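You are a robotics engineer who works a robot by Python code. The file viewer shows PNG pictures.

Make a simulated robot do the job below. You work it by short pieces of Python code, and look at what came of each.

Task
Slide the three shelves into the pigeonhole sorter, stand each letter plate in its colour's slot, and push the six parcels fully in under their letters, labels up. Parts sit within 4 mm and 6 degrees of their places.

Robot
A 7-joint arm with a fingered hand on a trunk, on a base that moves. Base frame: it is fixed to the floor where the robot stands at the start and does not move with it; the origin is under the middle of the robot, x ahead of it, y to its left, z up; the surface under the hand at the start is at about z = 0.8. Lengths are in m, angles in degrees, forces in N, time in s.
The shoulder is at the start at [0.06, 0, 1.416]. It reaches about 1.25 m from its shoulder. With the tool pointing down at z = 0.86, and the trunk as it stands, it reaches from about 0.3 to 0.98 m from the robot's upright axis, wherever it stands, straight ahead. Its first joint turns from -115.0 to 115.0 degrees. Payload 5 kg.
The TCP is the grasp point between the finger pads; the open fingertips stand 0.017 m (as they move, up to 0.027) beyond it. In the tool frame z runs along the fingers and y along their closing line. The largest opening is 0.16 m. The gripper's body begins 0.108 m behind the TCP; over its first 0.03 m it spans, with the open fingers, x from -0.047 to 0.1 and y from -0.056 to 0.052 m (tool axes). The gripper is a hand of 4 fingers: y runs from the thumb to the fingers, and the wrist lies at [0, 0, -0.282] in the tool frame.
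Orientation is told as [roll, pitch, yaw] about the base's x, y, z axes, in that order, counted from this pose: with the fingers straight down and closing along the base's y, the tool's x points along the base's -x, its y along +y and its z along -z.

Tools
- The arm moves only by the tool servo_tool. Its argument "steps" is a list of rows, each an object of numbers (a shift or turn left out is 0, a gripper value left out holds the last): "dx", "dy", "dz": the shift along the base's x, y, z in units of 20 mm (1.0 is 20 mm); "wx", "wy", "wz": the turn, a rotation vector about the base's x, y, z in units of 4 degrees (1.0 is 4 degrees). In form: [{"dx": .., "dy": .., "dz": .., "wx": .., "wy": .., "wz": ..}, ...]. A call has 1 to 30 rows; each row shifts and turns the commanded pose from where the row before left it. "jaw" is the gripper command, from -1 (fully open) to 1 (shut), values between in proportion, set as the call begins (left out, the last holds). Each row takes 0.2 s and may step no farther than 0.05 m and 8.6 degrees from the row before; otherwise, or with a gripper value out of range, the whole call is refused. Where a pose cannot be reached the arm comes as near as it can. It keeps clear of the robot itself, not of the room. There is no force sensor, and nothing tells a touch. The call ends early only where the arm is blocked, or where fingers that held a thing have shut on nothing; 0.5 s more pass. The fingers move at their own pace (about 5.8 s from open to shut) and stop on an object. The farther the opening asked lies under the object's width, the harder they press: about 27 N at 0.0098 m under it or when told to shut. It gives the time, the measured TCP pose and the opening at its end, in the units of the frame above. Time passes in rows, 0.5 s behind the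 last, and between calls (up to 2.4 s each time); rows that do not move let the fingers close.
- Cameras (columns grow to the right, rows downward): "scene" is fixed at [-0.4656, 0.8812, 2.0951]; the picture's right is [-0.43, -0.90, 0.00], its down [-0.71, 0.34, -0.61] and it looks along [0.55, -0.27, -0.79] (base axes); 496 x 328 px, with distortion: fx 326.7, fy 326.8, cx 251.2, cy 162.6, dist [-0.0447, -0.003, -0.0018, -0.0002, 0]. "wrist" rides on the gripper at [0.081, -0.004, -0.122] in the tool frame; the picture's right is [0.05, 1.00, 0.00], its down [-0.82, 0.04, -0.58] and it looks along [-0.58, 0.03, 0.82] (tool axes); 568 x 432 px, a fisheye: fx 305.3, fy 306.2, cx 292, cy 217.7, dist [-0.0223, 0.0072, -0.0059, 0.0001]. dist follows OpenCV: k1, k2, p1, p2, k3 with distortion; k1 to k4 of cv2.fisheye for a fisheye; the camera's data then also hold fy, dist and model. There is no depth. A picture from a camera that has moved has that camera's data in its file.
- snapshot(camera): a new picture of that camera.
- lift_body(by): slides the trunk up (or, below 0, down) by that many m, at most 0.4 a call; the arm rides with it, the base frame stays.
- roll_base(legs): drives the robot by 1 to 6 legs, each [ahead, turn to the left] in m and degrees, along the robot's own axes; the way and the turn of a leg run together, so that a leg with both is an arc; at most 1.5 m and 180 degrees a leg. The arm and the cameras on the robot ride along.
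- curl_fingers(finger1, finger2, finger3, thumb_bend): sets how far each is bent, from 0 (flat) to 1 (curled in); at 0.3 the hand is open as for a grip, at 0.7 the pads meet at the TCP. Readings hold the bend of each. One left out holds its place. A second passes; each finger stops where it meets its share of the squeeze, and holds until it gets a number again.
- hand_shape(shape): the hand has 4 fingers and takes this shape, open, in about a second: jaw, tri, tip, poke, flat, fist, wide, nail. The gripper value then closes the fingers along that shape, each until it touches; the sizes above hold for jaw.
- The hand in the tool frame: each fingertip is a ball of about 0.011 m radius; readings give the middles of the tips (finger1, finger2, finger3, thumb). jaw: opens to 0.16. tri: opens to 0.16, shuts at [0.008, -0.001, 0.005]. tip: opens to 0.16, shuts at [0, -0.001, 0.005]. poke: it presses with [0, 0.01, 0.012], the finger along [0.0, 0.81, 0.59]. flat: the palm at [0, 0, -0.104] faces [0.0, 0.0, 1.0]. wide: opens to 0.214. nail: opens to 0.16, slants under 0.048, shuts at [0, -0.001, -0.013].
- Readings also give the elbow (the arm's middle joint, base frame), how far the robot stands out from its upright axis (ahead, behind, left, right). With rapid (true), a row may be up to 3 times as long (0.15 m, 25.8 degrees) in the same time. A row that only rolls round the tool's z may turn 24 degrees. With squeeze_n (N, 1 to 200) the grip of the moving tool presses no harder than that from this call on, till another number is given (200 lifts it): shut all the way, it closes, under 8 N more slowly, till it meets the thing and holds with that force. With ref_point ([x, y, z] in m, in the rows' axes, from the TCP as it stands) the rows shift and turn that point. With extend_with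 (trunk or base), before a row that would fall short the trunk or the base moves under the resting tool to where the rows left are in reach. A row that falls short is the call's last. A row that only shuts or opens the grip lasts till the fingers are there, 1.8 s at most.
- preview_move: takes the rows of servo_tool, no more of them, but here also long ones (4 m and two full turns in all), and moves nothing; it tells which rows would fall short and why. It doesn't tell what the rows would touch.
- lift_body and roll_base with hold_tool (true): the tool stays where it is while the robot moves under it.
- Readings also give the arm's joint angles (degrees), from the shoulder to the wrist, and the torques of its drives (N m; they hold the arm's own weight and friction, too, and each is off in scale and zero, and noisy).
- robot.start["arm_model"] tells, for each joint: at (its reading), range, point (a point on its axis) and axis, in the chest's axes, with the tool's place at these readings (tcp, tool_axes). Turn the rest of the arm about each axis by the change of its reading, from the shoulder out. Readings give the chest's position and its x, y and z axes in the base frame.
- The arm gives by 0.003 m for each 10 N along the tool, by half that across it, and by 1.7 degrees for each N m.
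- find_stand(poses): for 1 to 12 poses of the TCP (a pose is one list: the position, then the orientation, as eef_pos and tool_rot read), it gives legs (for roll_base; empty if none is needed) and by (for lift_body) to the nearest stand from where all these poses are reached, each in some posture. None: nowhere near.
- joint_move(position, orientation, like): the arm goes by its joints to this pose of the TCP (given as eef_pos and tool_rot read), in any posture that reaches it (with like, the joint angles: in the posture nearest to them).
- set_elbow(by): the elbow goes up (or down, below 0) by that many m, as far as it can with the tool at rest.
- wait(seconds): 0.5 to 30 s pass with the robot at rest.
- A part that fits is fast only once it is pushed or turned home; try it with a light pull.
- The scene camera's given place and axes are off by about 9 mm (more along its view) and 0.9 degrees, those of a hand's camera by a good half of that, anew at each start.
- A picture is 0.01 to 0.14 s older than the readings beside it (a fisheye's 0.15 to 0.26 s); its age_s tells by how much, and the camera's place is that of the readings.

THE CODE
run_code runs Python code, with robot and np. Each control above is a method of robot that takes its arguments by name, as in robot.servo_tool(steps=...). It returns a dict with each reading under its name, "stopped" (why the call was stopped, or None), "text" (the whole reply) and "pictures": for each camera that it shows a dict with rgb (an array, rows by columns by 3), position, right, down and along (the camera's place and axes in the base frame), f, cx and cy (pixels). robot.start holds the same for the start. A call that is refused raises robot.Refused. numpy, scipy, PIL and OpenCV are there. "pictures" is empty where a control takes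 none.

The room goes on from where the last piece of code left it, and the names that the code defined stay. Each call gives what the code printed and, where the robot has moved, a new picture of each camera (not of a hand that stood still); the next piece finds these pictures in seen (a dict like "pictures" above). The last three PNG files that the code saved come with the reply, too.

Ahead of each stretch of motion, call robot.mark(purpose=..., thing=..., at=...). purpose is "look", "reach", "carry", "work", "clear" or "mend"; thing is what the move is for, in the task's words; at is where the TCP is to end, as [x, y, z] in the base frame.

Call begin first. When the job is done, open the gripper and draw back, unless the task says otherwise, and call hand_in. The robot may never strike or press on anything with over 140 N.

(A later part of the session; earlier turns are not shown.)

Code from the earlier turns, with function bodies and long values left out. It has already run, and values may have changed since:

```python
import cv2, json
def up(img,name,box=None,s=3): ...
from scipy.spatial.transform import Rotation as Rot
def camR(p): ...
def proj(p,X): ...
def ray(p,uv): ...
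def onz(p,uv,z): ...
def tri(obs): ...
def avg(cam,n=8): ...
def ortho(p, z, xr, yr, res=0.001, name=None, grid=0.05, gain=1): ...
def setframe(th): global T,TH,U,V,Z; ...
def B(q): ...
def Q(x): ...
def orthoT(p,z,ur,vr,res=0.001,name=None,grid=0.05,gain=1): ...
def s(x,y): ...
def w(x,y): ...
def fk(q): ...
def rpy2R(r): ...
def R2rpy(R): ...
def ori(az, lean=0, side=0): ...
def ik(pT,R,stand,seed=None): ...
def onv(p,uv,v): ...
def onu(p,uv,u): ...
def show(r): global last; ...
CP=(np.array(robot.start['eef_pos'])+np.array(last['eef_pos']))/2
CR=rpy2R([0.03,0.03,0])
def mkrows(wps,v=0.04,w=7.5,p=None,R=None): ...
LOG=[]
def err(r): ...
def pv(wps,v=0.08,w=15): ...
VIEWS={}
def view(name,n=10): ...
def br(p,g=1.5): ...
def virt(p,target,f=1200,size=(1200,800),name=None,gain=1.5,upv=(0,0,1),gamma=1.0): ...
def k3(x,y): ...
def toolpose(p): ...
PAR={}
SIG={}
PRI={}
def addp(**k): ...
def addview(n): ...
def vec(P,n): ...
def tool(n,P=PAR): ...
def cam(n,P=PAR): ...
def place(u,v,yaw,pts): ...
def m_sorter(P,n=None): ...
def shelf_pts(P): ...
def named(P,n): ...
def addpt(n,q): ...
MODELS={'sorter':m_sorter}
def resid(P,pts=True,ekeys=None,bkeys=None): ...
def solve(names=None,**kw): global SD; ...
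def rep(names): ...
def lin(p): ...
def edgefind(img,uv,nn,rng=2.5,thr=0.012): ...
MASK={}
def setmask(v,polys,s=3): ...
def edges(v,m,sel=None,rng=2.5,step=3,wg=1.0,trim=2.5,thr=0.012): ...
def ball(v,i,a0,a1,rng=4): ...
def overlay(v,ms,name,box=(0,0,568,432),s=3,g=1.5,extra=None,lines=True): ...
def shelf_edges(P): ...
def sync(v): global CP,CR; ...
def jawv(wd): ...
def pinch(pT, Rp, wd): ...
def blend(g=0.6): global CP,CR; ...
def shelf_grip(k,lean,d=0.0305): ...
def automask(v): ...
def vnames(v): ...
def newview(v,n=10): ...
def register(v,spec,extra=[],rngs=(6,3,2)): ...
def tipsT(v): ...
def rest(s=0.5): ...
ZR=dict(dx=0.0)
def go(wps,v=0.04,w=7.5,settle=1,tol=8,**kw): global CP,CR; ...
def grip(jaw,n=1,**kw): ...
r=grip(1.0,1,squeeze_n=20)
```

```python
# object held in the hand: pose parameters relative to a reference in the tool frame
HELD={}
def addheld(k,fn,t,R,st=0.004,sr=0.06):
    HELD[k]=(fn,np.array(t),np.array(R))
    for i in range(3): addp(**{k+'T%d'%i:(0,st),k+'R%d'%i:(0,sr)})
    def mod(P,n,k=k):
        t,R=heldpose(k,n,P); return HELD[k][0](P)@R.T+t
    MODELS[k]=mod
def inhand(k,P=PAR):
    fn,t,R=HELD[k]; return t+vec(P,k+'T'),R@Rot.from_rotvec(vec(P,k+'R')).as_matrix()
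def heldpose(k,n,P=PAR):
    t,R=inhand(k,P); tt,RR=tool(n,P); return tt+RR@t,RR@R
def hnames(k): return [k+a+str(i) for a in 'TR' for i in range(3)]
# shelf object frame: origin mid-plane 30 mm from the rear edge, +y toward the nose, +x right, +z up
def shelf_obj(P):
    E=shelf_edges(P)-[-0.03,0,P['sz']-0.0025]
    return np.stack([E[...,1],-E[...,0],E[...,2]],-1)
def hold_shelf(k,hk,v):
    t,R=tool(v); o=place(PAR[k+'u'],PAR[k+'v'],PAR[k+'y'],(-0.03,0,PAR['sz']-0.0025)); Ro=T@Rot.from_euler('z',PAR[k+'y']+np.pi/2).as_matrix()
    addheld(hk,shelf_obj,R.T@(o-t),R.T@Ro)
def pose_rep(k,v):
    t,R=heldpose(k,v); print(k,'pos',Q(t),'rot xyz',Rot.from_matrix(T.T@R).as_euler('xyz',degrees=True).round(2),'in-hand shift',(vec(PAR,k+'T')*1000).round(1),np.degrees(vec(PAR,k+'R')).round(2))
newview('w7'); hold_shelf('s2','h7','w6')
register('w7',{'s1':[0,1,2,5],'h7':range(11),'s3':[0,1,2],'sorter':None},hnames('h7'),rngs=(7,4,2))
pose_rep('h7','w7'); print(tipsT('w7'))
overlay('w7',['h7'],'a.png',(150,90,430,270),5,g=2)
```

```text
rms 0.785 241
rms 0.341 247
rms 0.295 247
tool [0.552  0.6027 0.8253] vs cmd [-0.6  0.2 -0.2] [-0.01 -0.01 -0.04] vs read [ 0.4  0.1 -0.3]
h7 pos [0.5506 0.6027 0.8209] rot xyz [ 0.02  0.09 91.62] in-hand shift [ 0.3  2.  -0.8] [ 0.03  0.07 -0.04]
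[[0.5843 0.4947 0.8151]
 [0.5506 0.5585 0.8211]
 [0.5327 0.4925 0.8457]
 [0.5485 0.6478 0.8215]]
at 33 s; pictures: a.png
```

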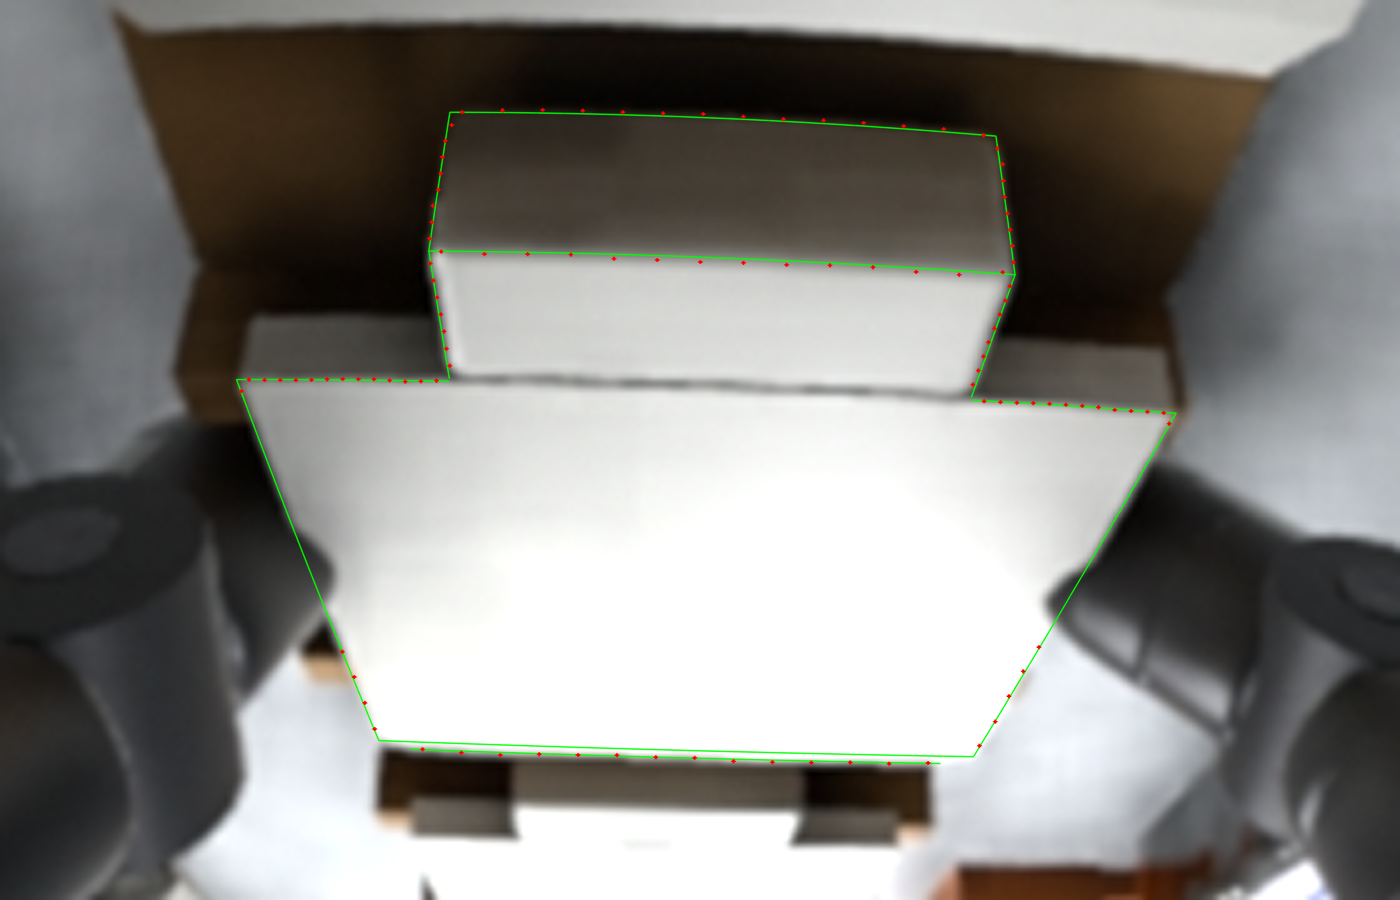

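```python
def tool_for(k,pT,Ro):
    t,R=inhand(k); Rt=Ro@R.T; return Q(B(pT)-Rt@t),Rt
def SP(x,y,z): return Q(place(PAR['su'],PAR['sv'],PAR['sy'],(x,y,z)))
def SR(pitch=0): return T@Rot.from_euler('z',PAR['sy']).as_matrix()@Rot.from_euler('x',pitch,degrees=True).as_matrix()
sync('w7')
a=tool_for('h7',SP(0,-0.0545-0.035,PAR['zg']),SR()); b=tool_for('h7',SP(0,-0.0545-0.010,PAR['zg']),SR())
robot.mark(purpose='carry',thing='middle shelf',at=B(b[0]).tolist())
r=go([(Q(CP)+[0,0,0.01],None,0.01),(Q(CP)+[0,0.003,0.035],None,0.025),a,(*b,0.013)],v=0.03,settle=2); print(r['fingertips'])
```

```text
t 36.9 stop None tcpT [0.5404 0.7166 0.9502] rot [0.9, -30.4, 64.8] w 0.0661 q [-3.0, 57.3, 3.9, 120.3, -16.5, -26.9, -93.2]
   err mm [-0.2  0.8  0.8] deg [ 0.04 -0.24  0.2 ] tq [-3.95, -42.22, 3.45, -4.56, -0.16, -1.26, 0.32]
[[0.03, 0.0985, 0.0041], [-0.0001, 0.044, 0.0059], [-0.0298, 0.0985, 0.0037], [-0.0001, -0.0453, 0.0034]]
at 37 s; pictures: scene, wrist
```

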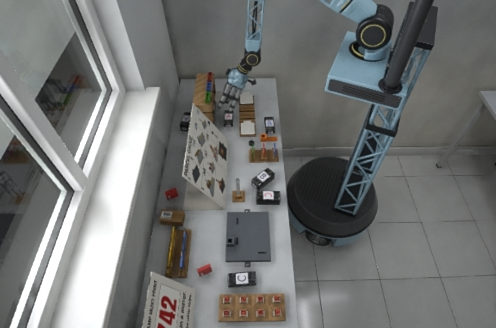

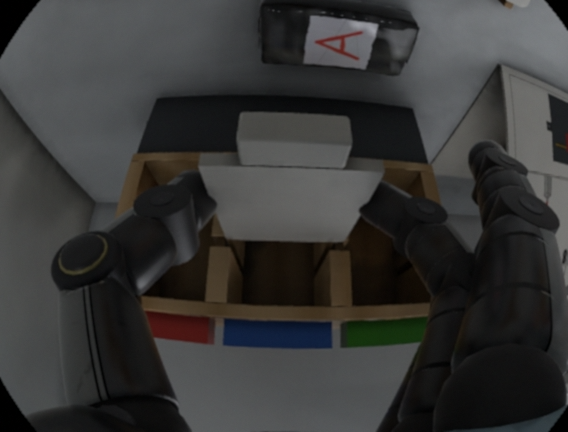

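```python
def shelf_edges(P):
    d=shelf_pts(P); dz=np.array([0,0,-P['sth']])
    E=[[d[a],d[b]] for a,b in [('rb','nb'),('rf','nf'),('tipb','tipf'),('rb','ib'),('rf','i_f'),('tb','tf'),('tb','tb0'),('tf','tf0'),('bb','bf'),('tb','bb'),('tf','bf'),('nb','nf')]]
    E+=[[d['rb']+dz,d['ib']+dz+[0,0.003,0]],[d['rf']+dz,d['i_f']+dz-[0,0.003,0]]]
    return np.array(E)
def maskobj(v,m,grow=4):
    p=cam(v); E=MODELS[m](PAR,v); ts=np.linspace(0,1,8)[:,None,None]; uv=proj(p,(E[:,0]*(1-ts)+E[:,1]*ts).reshape(-1,3)); uv=uv[uv[:,0]>-1e3]
    mk=np.zeros((432,568),np.uint8); cv2.fillConvexPoly(mk,cv2.convexHull(np.round(uv).astype(np.int32)),1)
    return cv2.dilate(mk,np.ones((2*grow+1,2*grow+1),np.uint8))
def register(v,spec,extra=[],rngs=(6,3,2),front=(),thr=0.008,quiet=False):
    base=MASK[v].copy()
    for rg in rngs:
        for m,sel in spec.items():
            MASK[v]=base.copy()
            for f_ in front:
                if f_==m: break
                MASK[v]|=maskobj(v,f_)
            edges(v,m,sel=sel,rng=rg,thr=thr)
        MASK[v]=base
        solve(vnames(v)+extra,pts=False,ekeys=[(v,m) for m in spec],bkeys=[])
    t,R=tool(v); p=VIEWS[v]
    print('tool',Q(t),'vs cmd',(Q(t-p['CP'])*1000).round(1),np.degrees(Q(Rot.from_matrix(R@p['CR'].T).as_rotvec())).round(2),'vs read',(Q(vec(PAR,v+'t'))*1000).round(1))
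PAR['sth']=PRI['sth']=0.0055; PAR['zf']=PRI['zf']=0.879; SIG['zf']=0.001
edges('w7','h7',sel=list(range(11))+[12,13],rng=2.5); edges('w6','s2',sel=list(range(11))+[12,13],rng=2.5)
newview('w8',16); addheld('h8',shelf_obj,*inhand('h7'))
register('w8',{'h8':[0,1,2,5,6,7,8,9,10,12,13],'sorter':None},hnames('h8'),front=['h8'],rngs=(4,2.5,2))
pose_rep('h8','w8')
overlay('w8',['h8','sorter'],'a.png',(100,80,460,360),4,g=2.5)
up(br(VIEWS['w8'],2.8),'b.png',(190,200,380,320),7)
```

```text
rms 0.744 272
rms 0.591 273
rms 0.496 267
tool [0.538  0.7149 0.9503] vs cmd [-2.6 -0.9  0.9] [-0.02 -0.28  0.23] vs read [-1.8 -1.3 -0.1]
h8 pos [0.5381 0.7164 0.9455] rot xyz [ 0.29 -0.19  0.39] in-hand shift [0.1 0.  0.4] [ 0.31  0.09 -0.  ]
at 37 s; pictures: a.png, b.png
```

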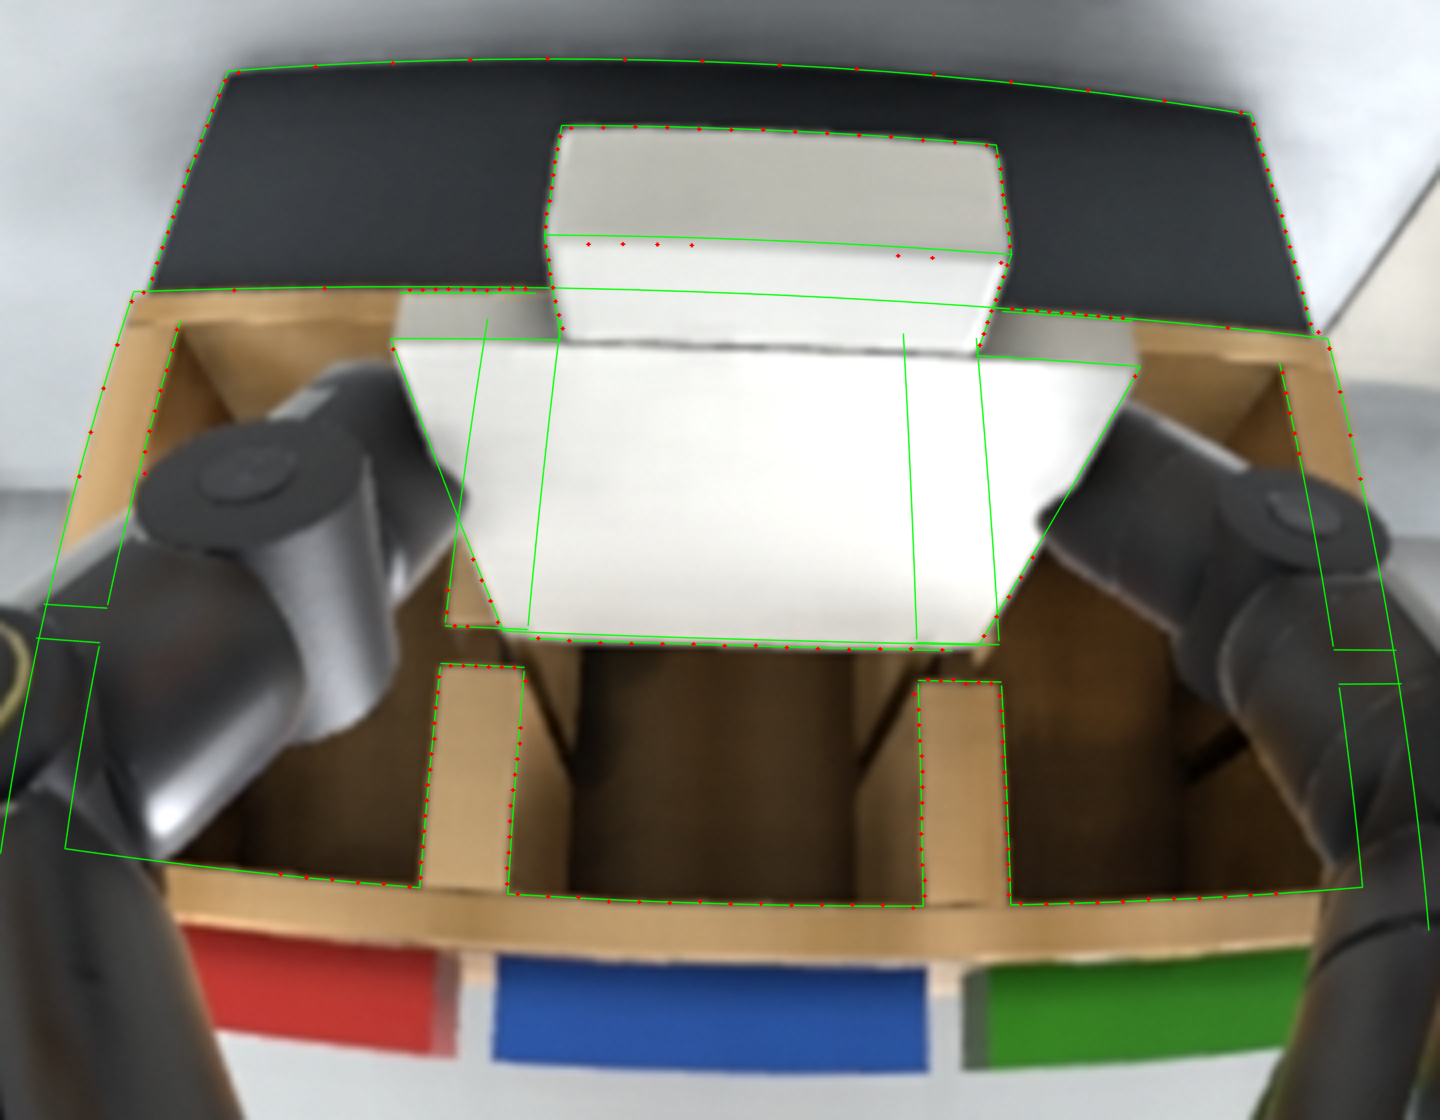

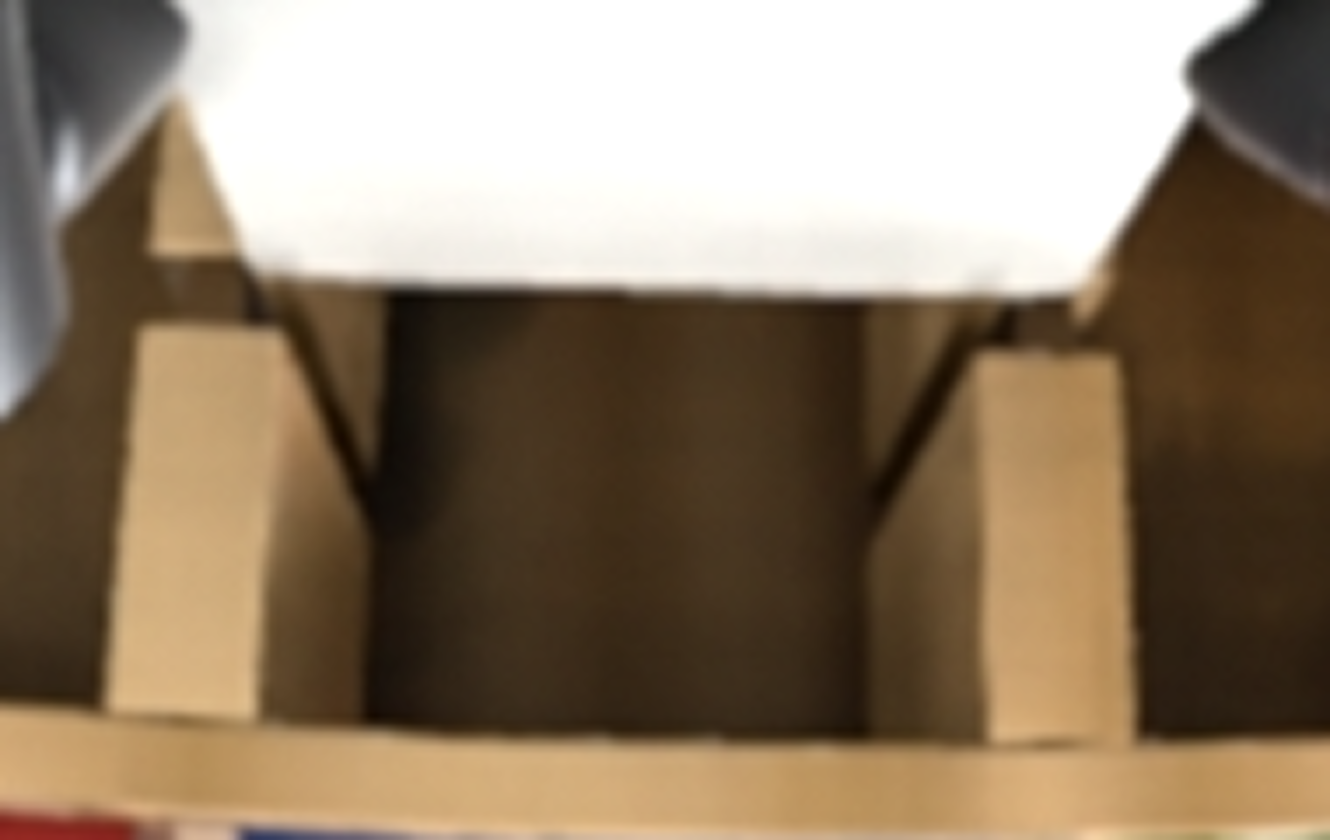

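```python
for v in ('w2','w3','w4','w5'):
    for i in range(3): SIG[v+'t%d'%i]=0.002; SIG[v+'r%d'%i]=0.006
_ms=m_sorter
def m_sorter(P,n=None):
    E=[]; pit=P['pit']; wt=P['wt']
    for c in (-1,0,1):
        a,b=c*pit-(pit-wt)/2,c*pit+(pit-wt)/2
        E+=[[(a,0,P['zf']),(b,0,P['zf'])]]
    return np.r_[_ms(P,n),place(P['su'],P['sv'],P['sy'],E)]
MODELS['sorter']=m_sorter
SH=[0,1,2,3,4,6,7,8,9,10,12,13]
edges('w7','h7',sel=SH,rng=2); edges('w6','s2',sel=SH,rng=2); edges('w8','h8',sel=SH,rng=2)
import time; t0=time.time(); solve(); print(time.time()-t0)
rep([n for n in PAR if 'f' not in n[2:] ])
pose_rep('h8','w8'); pose_rep('h7','w7')
c=cam('w8')
def k7(x,y,x0=190,y0=200,s=7): return (x0+(x+.5)/s-.5,y0+(y+.5)/s-.5)
print(onu(c,[k7(367,700),k7(385,320)],PAR['su']+0.033),onu(c,[k7(870,700),k7(863,320)],PAR['su']-0.033))
print(Q(onz(cam('w2'),[k3(860,900),k3(680,890),k3(1050,902)],PAR['zf'])))
```

```text
rms 0.297 2521
4.369805335998535
het0 -0.0049(0.3); her0 0.0019(1.2); het1 0.0020(0.4); her1 -0.0005(0.9); het2 0.0045(0.4); her2 0.0032(2.2); w0t0 0.0002(0.4); w0r0 0.0008(1.1); w0t1 0.0004(0.4); w0r1 -0.0007(1.0); w0t2 -0.0001(0.5); w0r2 0.0001(1.0); w2t0 0.0006(0.5); w2r0 -0.0023(2.2); w2t1 0.0011(0.5); w2r1 -0.0003(1.6); w2t2 -0.0004(0.5); w2r2 -0.0023(1.4); w3t0 -0.0000(0.4); w3r0 0.0011(2.1); w3t1 0.0005(0.4); w3r1 0.0007(1.5); w3t2 0.0006(0.4); w3r2 0.0004(1.2); w4t0 -0.0000(0.4); w4r0 -0.0020(1.4); w4t1 -0.0005(0.3); w4r1 -0.0002(1.3); w4t2 0.0003(0.3); w4r2 -0.0006(1.2); su 0.5418(0.5); sv 0.7816(0.5); sy 0.0003(2.6); zt 0.7998(0.6); zb 0.8718(0.5); zf 0.8790(1.0); zg 0.9455(0.5); gh 0.0034(0.1); zc 0.9867(0.5); zr 0.9957(0.8); pit 0.0798(0.2); wt 0.0143(0.1); hw 0.1263(0.3); pv 0.0056(0.4); pw 0.1265(0.3); dep 0.0900(30.0); sW 0.0367(0.1); sL 0.0843(0.2); sC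 0.0060(2.0); sz 0.8237(0.5); tW 0.0199(0.1); tL 0.0154(0.2); tz -0.0003(0.1); tb -0.0137(0.2); sth 0.0062(0.1); s1u 0.4609(0.5); s1v 0.6022(0.3); s1y 0.0246(4.0); s2u 0.5807(0.4); s2v 0.6052(0.4); s2y 0.0252(2.7); s3u 0.7007(0.5); s3v 0.6080(0.6); s3y 0.0243(3.0); Atip0 0.5235(1.0); Atip1 0.7076(1.9); Atip2 0.8274(2.2); board0 0.3497(1.8); board1 0.7083(1.3); board2 0.7987(1.6); rad0 0.0107(0.2); rad1 0.0106(0.2); rad2 0.0107(0.2); rad3 0.0127(0.3); w5t0 -0.0004(0.3); w5r0 -0.0015(1.2); w5t1 -0.0005(0.3); w5r1 0.0002(1.3); w5t2 0.0006(0.3); w5r2 0.0002(1.1); w6t0 0.0005(0.3); w6r0 -0.0000(0.9); w6t1 -0.0003(0.3); w6r1 -0.0001(0.9); w6t2 0.0000(0.3); w6r2 -0.0001(0.9); w7t0 0.0002(0.3); w7r0 -0.0001(0.9); w7t1 0.0000(0.3); w7r1 -0.0002(0.9); w7t2 -0.0000(0.3); w7r2 -0.0003(0.9); h7T0 0.0007(0.3); h7R0 0.0026(2.7); h7T1 0.0021(0.3); h7R1 0.0022(3.0); h7T2 -0.0013(0.5); h7R2 -0.0044(3.7); w8t0 -0.0009(0.4); w8r0 -0.0003(1.1); w8t1 -0.0002(0.4); w8r1 -0.0000(1.0); w8t2 -0.0000(0.3); w8r2 -0.0001(1.1); h8T0 0.0004(0.3); h8R0 0.0028(2.8); h8T1 0.0002(0.3); h8R1 0.0009(3.0); h8T2 -0.0004(0.5); h8R2 -0.0041(3.7)
h8 pos [0.539  0.7166 0.9462] rot xyz [ 0.15 -0.24  0.15] in-hand shift [ 0.4  0.2 -0.4] [ 0.16  0.05 -0.23]
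h7 pos [0.551  0.6026 0.8215] rot xyz [ 0.15  0.13 91.4 ] in-hand shift [ 0.7  2.1 -1.3] [ 0.15  0.13 -0.25]
[[0.5748 0.8734 0.9699]
 [0.5748 0.8674 0.9183]] [[0.5088 0.8656 0.9692]
 [0.5088 0.8694 0.9153]]
[[0.5435 0.8676 0.879 ]
 [0.6291 0.8669 0.879 ]
 [0.4526 0.867  0.879 ]]
at 37 s; pictures: none, as the robot has not moved
```

```python
sync('w8')
def shelf_at(k,col,depth,dz=0,dx=0): return tool_for(k,SP(col*PAR['pit']+dx,depth-0.0543,PAR['zg']+0.0005+dz),SR())
b=shelf_at('h8',0,-0.001)
robot.mark(purpose='work',thing='middle shelf',at=B(shelf_at('h8',0,0.025)[0]).tolist())
r=go([b],v=0.004,settle=2,jaw=jawv(0.056)); print(r['fingertips'])
def shelf_view(v,hk,prev,show_=False):
    newview(v,12); addheld(hk,shelf_obj,*inhand(prev),st=0.002,sr=0.03)
    register(v,{hk:SH,'sorter':None},hnames(hk),front=[hk],rngs=(4,2.5,2)); pose_rep(hk,v)
    if show_: overlay(v,[hk,'sorter'],'a.png',(100,80,460,360),3,g=2.2)
shelf_view('w9','h9','h8')
```

```text
t 38.1 stop None tcpT [0.5412 0.7253 0.9491] rot [1.6, -29.8, 64.7] w 0.0661 q [-2.3, 57.5, 4.7, 118.5, -17.4, -24.7, -92.6]
   err mm [-0.6 -0.1 -1.2] deg [-0.4   0.42  0.37] tq [-0.9, -43.95, 4.61, -4.7, -0.29, -1.37, 0.51]
[[0.03, 0.0985, 0.0041], [-0.0001, 0.044, 0.0059], [-0.0298, 0.0985, 0.0037], [-0.0001, -0.0453, 0.0034]]
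rms 0.477 294
rms 0.389 305
rms 0.389 304
tool [0.5421 0.7256 0.9488] vs cmd [ 0.2  0.1 -1.5] [-0.34  0.25  0.19] vs read [ 0.6  0.1 -0.4]
h9 pos [0.542  0.7265 0.9446] rot xyz [-0.4   0.19  0.22] in-hand shift [-0.1  0.   0. ] [-0.05 -0.06  0.01]
at 38 s; pictures: scene, wrist
```

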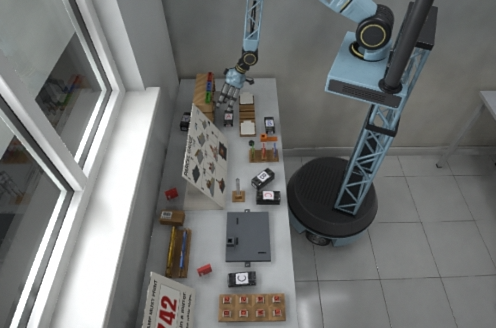

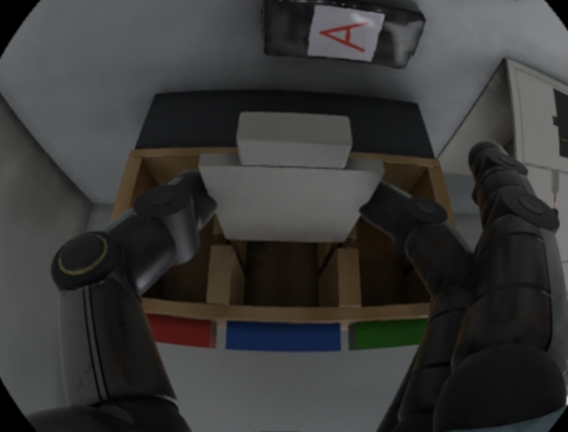

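```python
sync('w9')
r=go([shelf_at('h9',0,0.002),shelf_at('h9',0,0.012)],v=0.004,settle=2); print(r['fingertips'])
shelf_view('w10','h10','h9')
```

```text
t 39.3 stop None tcpT [0.5412 0.7378 0.9508] rot [1.0, -30.2, 64.4] w 0.0661 q [-3.5, 57.6, 4.2, 117.3, -16.3, -24.3, -92.3]
   err mm [-0.7 -0.5  0.6] deg [-0.05 -0.16 -0.22] tq [-2.95, -43.59, 2.7, -4.67, -0.21, -1.37, 0.37]
[[0.03, 0.0985, 0.0041], [-0.0001, 0.044, 0.0059], [-0.0298, 0.0985, 0.0037], [-0.0001, -0.0453, 0.0034]]
rms 0.38 301
rms 0.389 306
rms 0.39 305
tool [0.542  0.7385 0.9511] vs cmd [0.1 0.1 0.9] [ 0.04 -0.3  -0.32] vs read [ 0.5  0.3 -0.2]
h10 pos [0.542  0.7394 0.9469] rot xyz [-1.46 -0.27 -0.34] in-hand shift [-0. -0. -0.] [-1.5   0.03 -0.05]
at 39 s; pictures: scene, wrist
```

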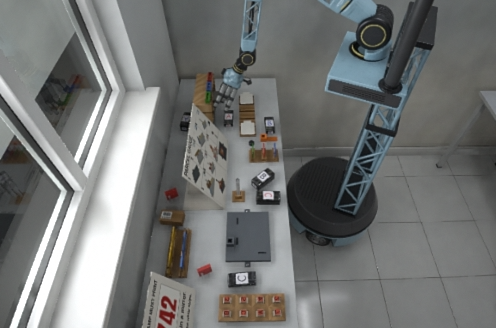

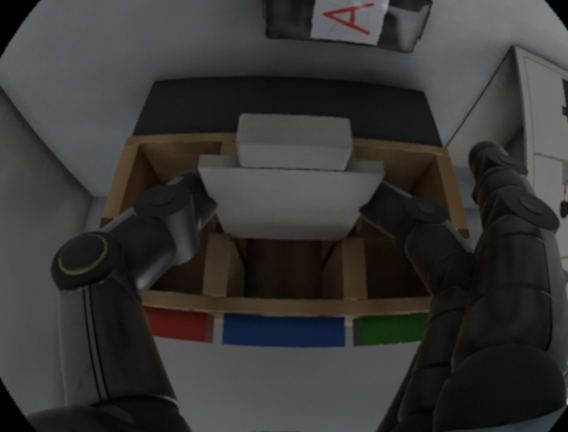

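```python
sync('w10')
t_,R_=shelf_at('h9',0,0.026,dz=-0.0005)
r=go([(t_,R_)],v=0.004,settle=2); print(r['fingertips'])
shelf_view('w11','h11','h10')
```

```text
t 40.6 stop None tcpT [0.541  0.7523 0.948 ] rot [1.5, -30.3, 64.5] w 0.0661 q [-2.8, 58.2, 5.1, 115.2, -17.5, -22.6, -91.8]
   err mm [-0.8 -0.1 -1.7] deg [0.05 0.27 0.13] tq [-5.14, -45.98, 6.15, -5.52, -0.37, -1.34, 0.44]
[[0.03, 0.0985, 0.0041], [0.0002, 0.043, 0.006], [-0.0298, 0.0985, 0.0037], [-0.0001, -0.0453, 0.0034]]
rms 0.647 309
rms 0.466 307
rms 0.445 306
tool [0.5412 0.7519 0.9489] vs cmd [-0.6 -0.5 -0.9] [0.06 0.17 0.08] vs read [ 0.4 -0.1 -0.2]
h11 pos [0.5412 0.7529 0.9446] rot xyz [1.27 0.16 0.01] in-hand shift [ 0.1 -0.   0.1] [ 2.71 -0.03 -0.05]
at 41 s; pictures: scene, wrist
```

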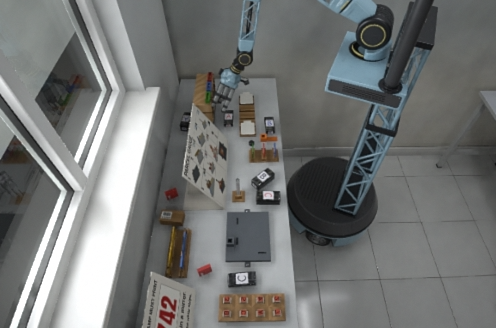

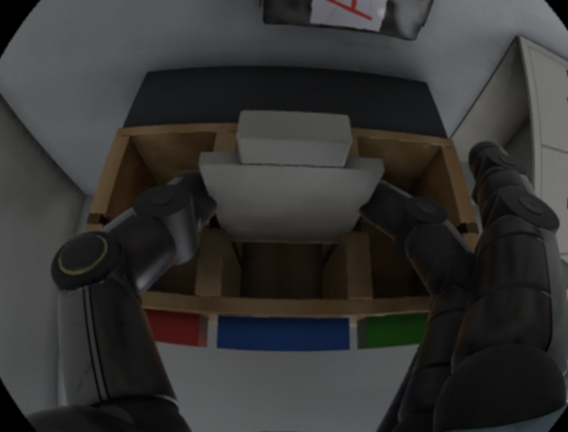

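```python
sync('w11')
def hold(n): return [(Q(CP),None)]*n
def pushpose(col,y,z,lean=45,wd=0.008): return pinch(SP(col*PAR['pit'],y,z),ori(90+np.degrees(PAR['sy']),lean),1e3)
zt_=PAR['zg']-0.006
robot.mark(purpose='reach',thing="middle shelf's handle",at=B(pushpose(0,-0.092,zt_)[0]).tolist())
a=pushpose(0,-0.074,PAR['zg']-0.003,38)
r=go(hold(3)+[(Q(CP)+[0,-0.003,0],None),a],v=0.015,settle=0,jaw=jawv(0.084)); print(r['fingertips'])
r=go([pushpose(0,-0.092,zt_)],v=0.005,settle=7,jaw=jawv(0.008)); print(r['fingertips'])
```

```text
t 43.5 stop None tcpT [0.5415 0.7048 0.9455] rot [0.2, -38.0, 64.4] w 0.0847 q [-2.6, 59.7, 3.1, 124.0, -15.1, -40.7, -95.5]
   err mm [ 0.   0.3 -1. ] deg [-0.    0.16  0.14] tq [-2.87, -43.26, 2.53, -1.82, -0.32, -1.41, 0.58]
[[0.0298, 0.1239, -0.0146], [0.0004, 0.0529, 0.0066], [-0.0295, 0.1228, -0.0124], [-0.0006, -0.0542, 0.004]]
t 46.1 stop None tcpT [0.5411 0.6862 0.9434] rot [0.1, -45.2, 64.4] w 0.0082 q [-0.9, 63.3, 2.7, 127.3, -16.6, -54.5, -97.3]
   err mm [-0.5  0.1  0.3] deg [0.2  0.07 0.09] tq [-2.9, -42.09, 3.49, -2.24, -0.29, -1.84, 0.49]
[[0.03, 0.1257, -0.0148], [0.0001, 0.0133, 0.0064], [-0.0303, 0.1229, -0.0131], [0.0006, -0.0171, 0.0046]]
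at 46 s; pictures: scene, wrist
```

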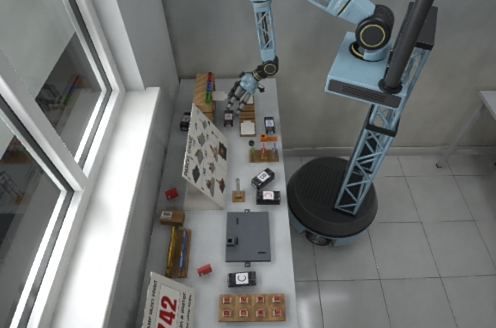

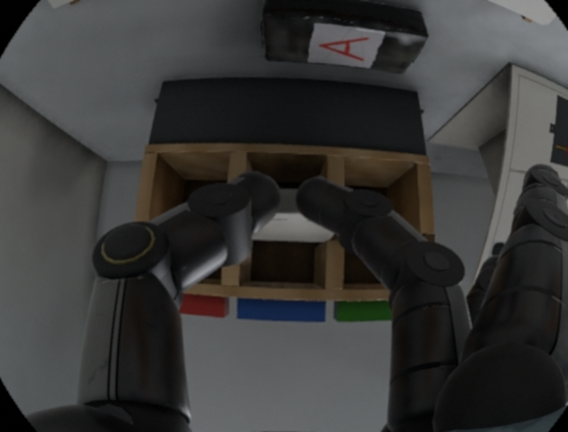

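```python
newview('w12'); register('w12',{'sorter':None})
print(tipsT('w12'))
up(br(VIEWS['w12'],2.5),'a.png',(220,160,360,260),6)
c=cam('w12'); print(onv(c,[(289,188),(289,211)],0.7075))
```

```text
rms 1.316 192
rms 0.58 212
rms 0.483 210
tool [0.5404 0.6861 0.9431] vs cmd [-1.1 -0.  -0. ] [0.18 0.06 0.05] vs read [-0.5 -0.3 -0.7]
[[0.4147 0.6543 0.9323]
 [0.5271 0.6905 0.9385]
 [0.4175 0.698  0.9739]
 [0.5575 0.6889 0.9394]]
[[0.5401 0.7075 0.9289]
 [0.5397 0.7075 0.9415]]
at 46 s; pictures: a.png
```

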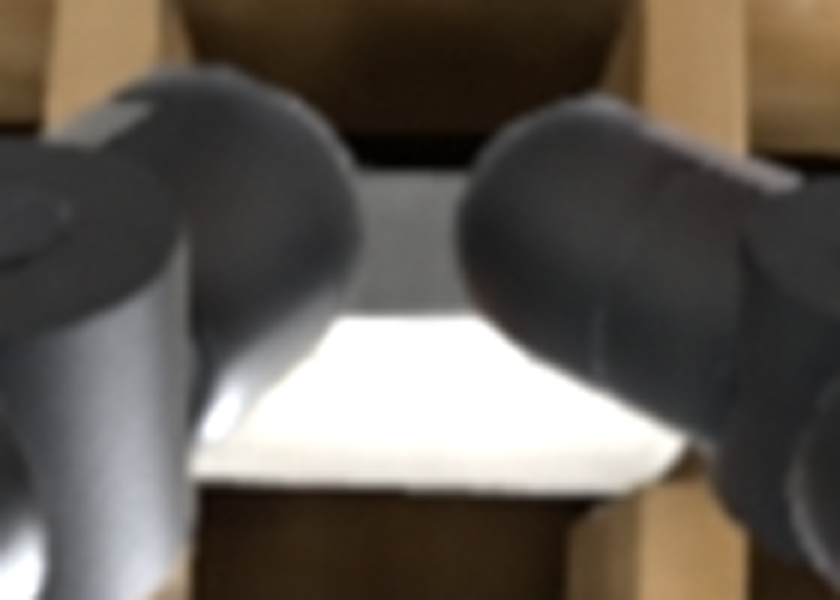

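```python
sync('w12')
e=pushpose(0,-0.0235,0.9425)
robot.mark(purpose='work',thing='middle shelf',at=B(e[0]).tolist())
r=go([pushpose(0,-0.087,0.937),pushpose(0,-0.066,0.941),pushpose(0,-0.031,0.9425),(*e,0.004)],v=0.008,settle=2); print(r['fingertips'])
newview('w13'); register('w13',{'sorter':None}); print(tipsT('w13'))
up(br(VIEWS['w13'],2.5),'a.png',(160,120,420,300),4)
```

```text
t 49.1 stop None tcpT [0.5421 0.7483 0.9435] rot [-0.2, -44.3, 64.1] w 0.0078 q [-2.5, 62.9, 4.2, 119.9, -14.0, -45.9, -96.4]
   err mm [ 0.6 -6.3 -2.5] deg [-0.7  -0.14 -0.42] tq [-4.87, -49.64, 8.24, -12.7, -0.87, -5.03, 0.34]
[[0.03, 0.1257, -0.0148], [0.0001, 0.0133, 0.0064], [-0.0303, 0.1229, -0.0131], [0.0, -0.0146, 0.0036]]
rms 0.78 242
rms 0.621 244
rms 0.555 242
tool [0.5422 0.7484 0.944 ] vs cmd [ 0.7 -6.2 -2. ] [-0.64 -0.25 -0.51] vs read [-0.1 -0.1 -0.7]
[[0.4163 0.7177 0.933 ]
 [0.529  0.7529 0.9393]
 [0.4193 0.7619 0.974 ]
 [0.5568 0.7508 0.9415]]
at 49 s; pictures: scene, wrist, a.png
```

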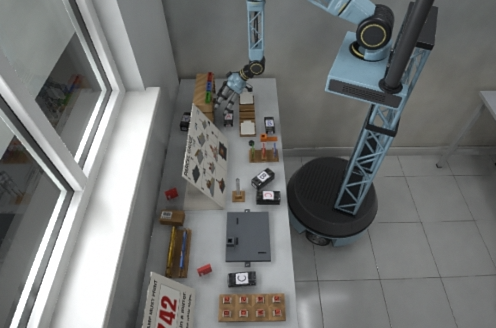

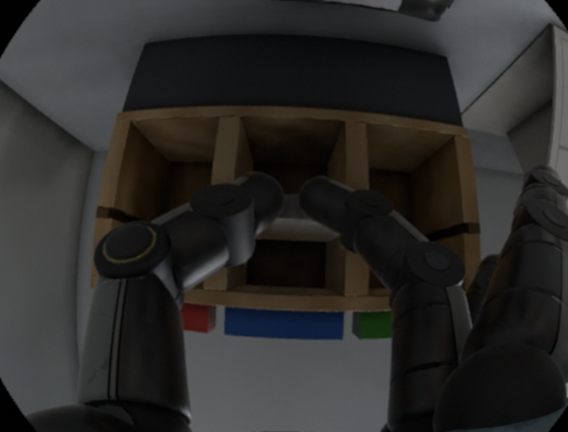

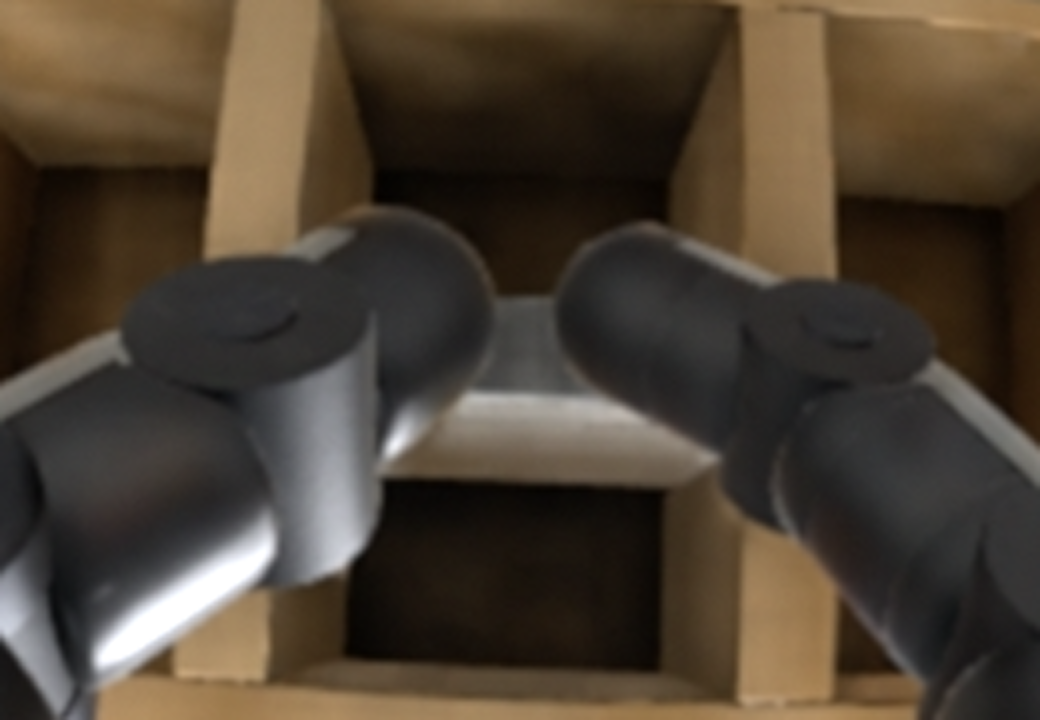

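```python
def m_back(P,n=None):
    E=[]; pit=P['pit']; wt=P['wt']; d=P['dep']
    for c in (-1,0,1):
        a,b=c*pit-(pit-wt)/2,c*pit+(pit-wt)/2
        E+=[[(a,d,P['zf']),(b,d,P['zf'])]]
        for x in (a,b): E+=[[(x,d,P['zf']),(x,d,P['zg']-.004)],[(x,d,P['zg']+.004),(x,d,P['zc'])],[(x,0,P['zf']),(x,d,P['zf'])]]
    return place(P['su'],P['sv'],P['sy'],E)
MODELS['back']=m_back; PAR['dep']=PRI['dep']=0.085
register('w13',{'sorter':None,'back':[0,7,14,9,12,10,13,3,20,1,18]},['dep','zf'],thr=0.003,rngs=(3,2,2)); rep(['dep','zf'])
c=cam('w13'); k4=lambda x,y:k7(x,y,160,120,4)
print('nose',Q(onz(c,[k4(520,484)],PAR['zg']+0.0028)),'tab',onv(c,[k4(525,298),k4(525,394)],0.762))
overlay('w13',['back','sorter'],'a.png',(90,90,490,320),4,g=3)
up(br(VIEWS['w13'],3.5),'b.png',(235,205,345,260),12)
```

```text
rms 0.519 370
rms 0.43 369
rms 0.429 369
tool [0.5421 0.7486 0.9443] vs cmd [ 0.6 -6.  -1.8] [-0.65 -0.26 -0.52] vs read [-0.1  0.1 -0.4]
dep 0.0832(0.4); zf 0.8800(0.1)
nose [[0.5395 0.8606 0.9483]] tab [[0.5411 0.762  0.9353]
 [0.5406 0.762  0.9476]]
at 49 s; pictures: a.png, b.png
```

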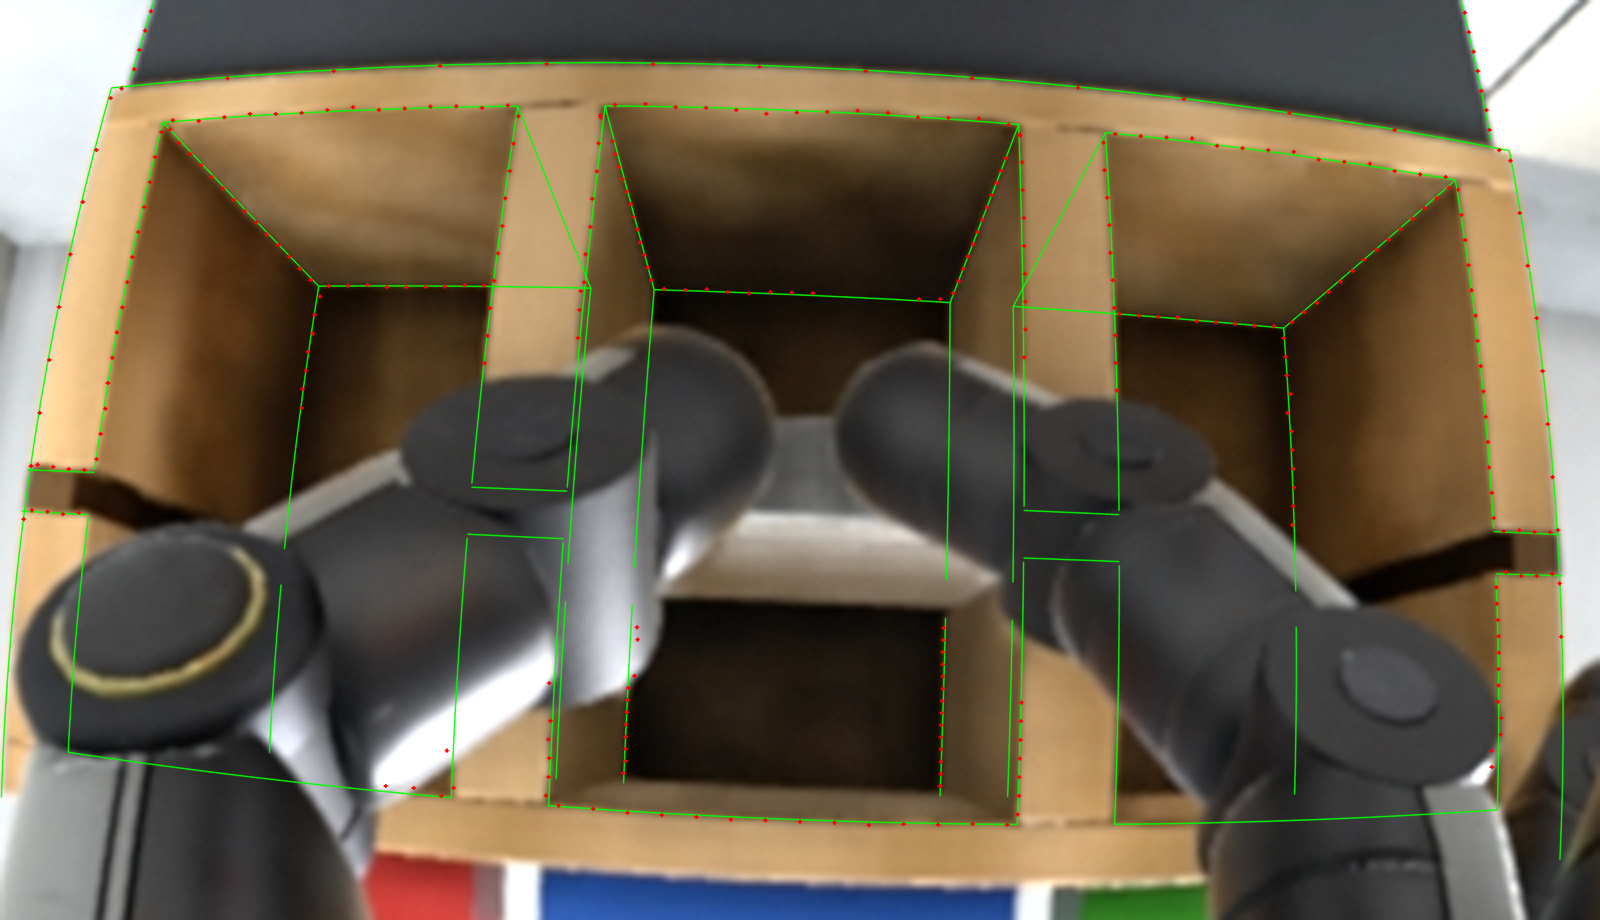

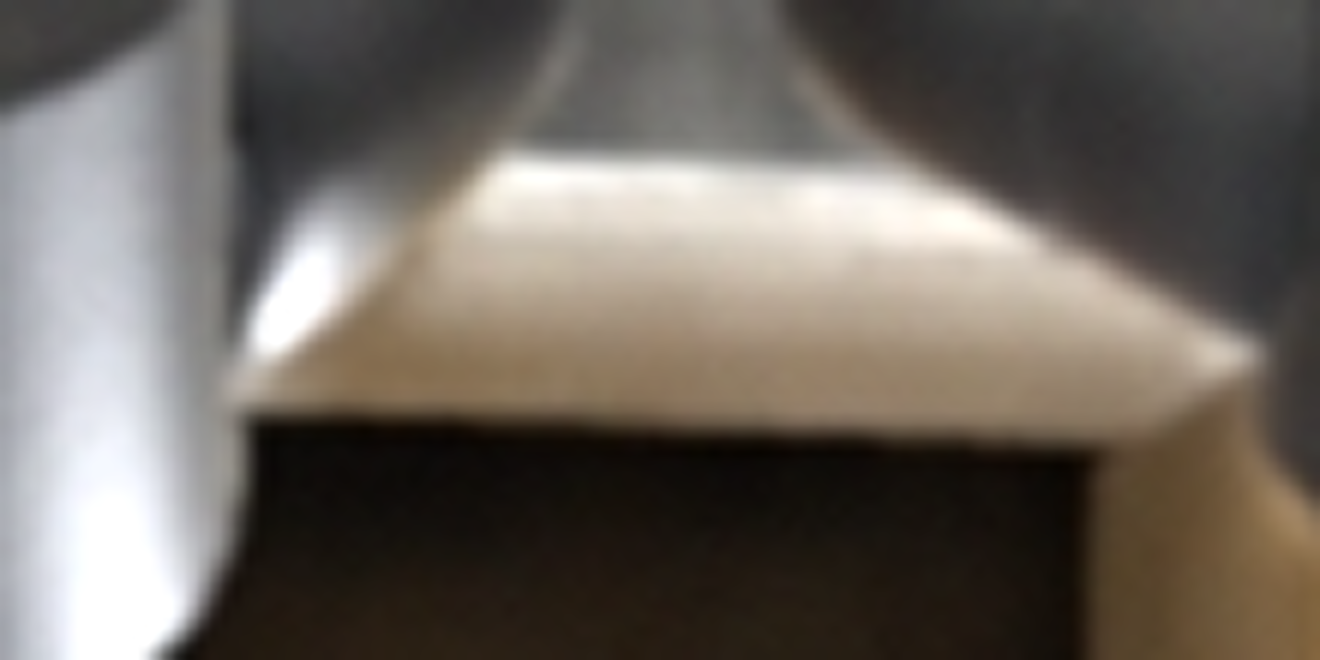

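```python
r=go([(Q(CP)+[0,0.005,0.002],None)],v=0.003,settle=2,tol=14); print(r['fingertips'])
newview('w14'); register('w14',{'sorter':None,'back':[0,7,14,9,12,10,13,3,20,1,18]},thr=0.003); print(tipsT('w14'))
```

```text
t 50.3 stop None tcpT [0.543  0.7485 0.9466] rot [-0.1, -43.8, 63.7] w 0.0074 q [-2.6, 62.4, 4.2, 119.9, -13.8, -44.8, -96.1]
   err mm [  1.5 -11.1  -1.4] deg [-1.2  -0.06 -0.75] tq [-5.38, -59.37, 8.33, -22.73, -0.76, -8.04, 0.09]
[[0.03, 0.1257, -0.0148], [0.0001, 0.0133, 0.0064], [-0.0303, 0.1229, -0.0131], [-0.0003, -0.0146, 0.0037]]
rms 1.348 366
rms 0.477 361
rms 0.387 364
tool [0.5422 0.7486 0.9462] vs cmd [  0.7 -11.   -1.9] [-1.24 -0.08 -0.82] vs read [-0.3  0.4 -0.7]
[[0.4161 0.7184 0.9359]
 [0.529  0.7531 0.9414]
 [0.4195 0.7631 0.9764]
 [0.5569 0.7512 0.9437]]
at 50 s; pictures: scene, wrist
```

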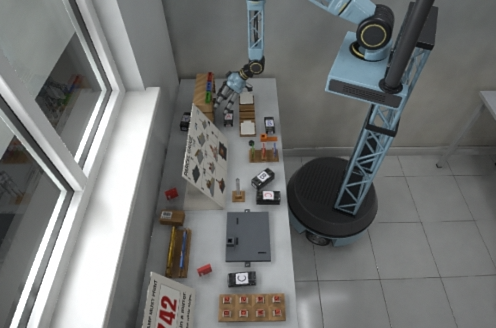

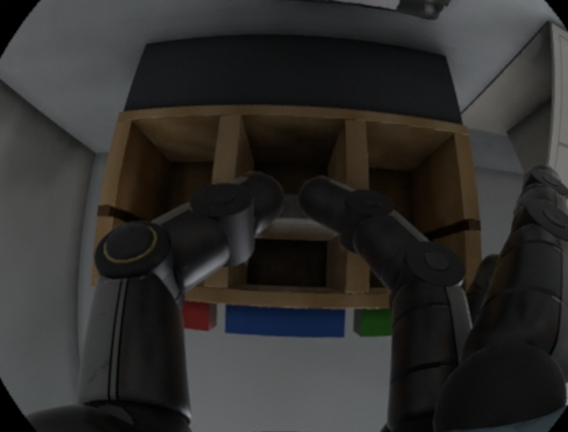

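```python
g,Rg=shelf_grip('s3',30)
robot.mark(purpose='reach',thing='right shelf',at=B(g).tolist())
r=go([(Q(CP)+[0,-0.03,0],None,0.015),((0.60,0.67,0.95),ori(115,32))],v=0.012,settle=2,jaw=jawv(0.087)); print(r['fingertips'])
newview('w15')
def add_inshelf(k,col):
    addp(**{k+'d':(0.082,0.01),k+'x':(0,0.0006),k+'z':(0,0.0005)})
    MODELS[k]=lambda P,n: place(P['su'],P['sv'],P['sy'],shelf_obj(P)+[col*P['pit']+P[k+'x'],P[k+'d']-0.0543,P['zg']+P[k+'z']])
add_inshelf('im',0)
register('w15',{'im':[3,4,5,6,7,8,9,10,12,13],'sorter':None},['imd','imx','imz'],front=['im']); rep(['imd','imx','imz'])
overlay('w15',['im','sorter'],'a.png',(190,130,400,300),6,g=2.2)
up(br(VIEWS['w15'],2.2),'b.png',(190,130,400,300),6)
```

```text
t 52.9 stop None tcpT [0.6012 0.6697 0.9501] rot [-0.2, -32.1, 89.2] w 0.087 q [13.5, 58.2, 6.9, 118.4, -57.7, -25.3, -90.7]
   err mm [ 1.2 -0.3  0.1] deg [ 0.16 -0.11 -0.27] tq [-1.53, -42.99, 6.36, -4.09, -0.15, -1.28, 0.66]
[[0.03, 0.1257, -0.0148], [0.0, 0.054, 0.0062], [-0.0303, 0.1229, -0.0131], [-0.0003, -0.056, 0.0042]]
rms 0.894 294
rms 0.347 303
rms 0.288 303
tool [0.6009 0.6702 0.9507] vs cmd [0.9 0.2 0.7] [ 0.25 -0.22 -0.28] vs read [-0.5  0.3  0.7]
imd 0.0845(1.0); imx 0.0003(0.5); imz -0.0002(0.3)
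at 53 s; pictures: scene, wrist, a.png, b.png
```

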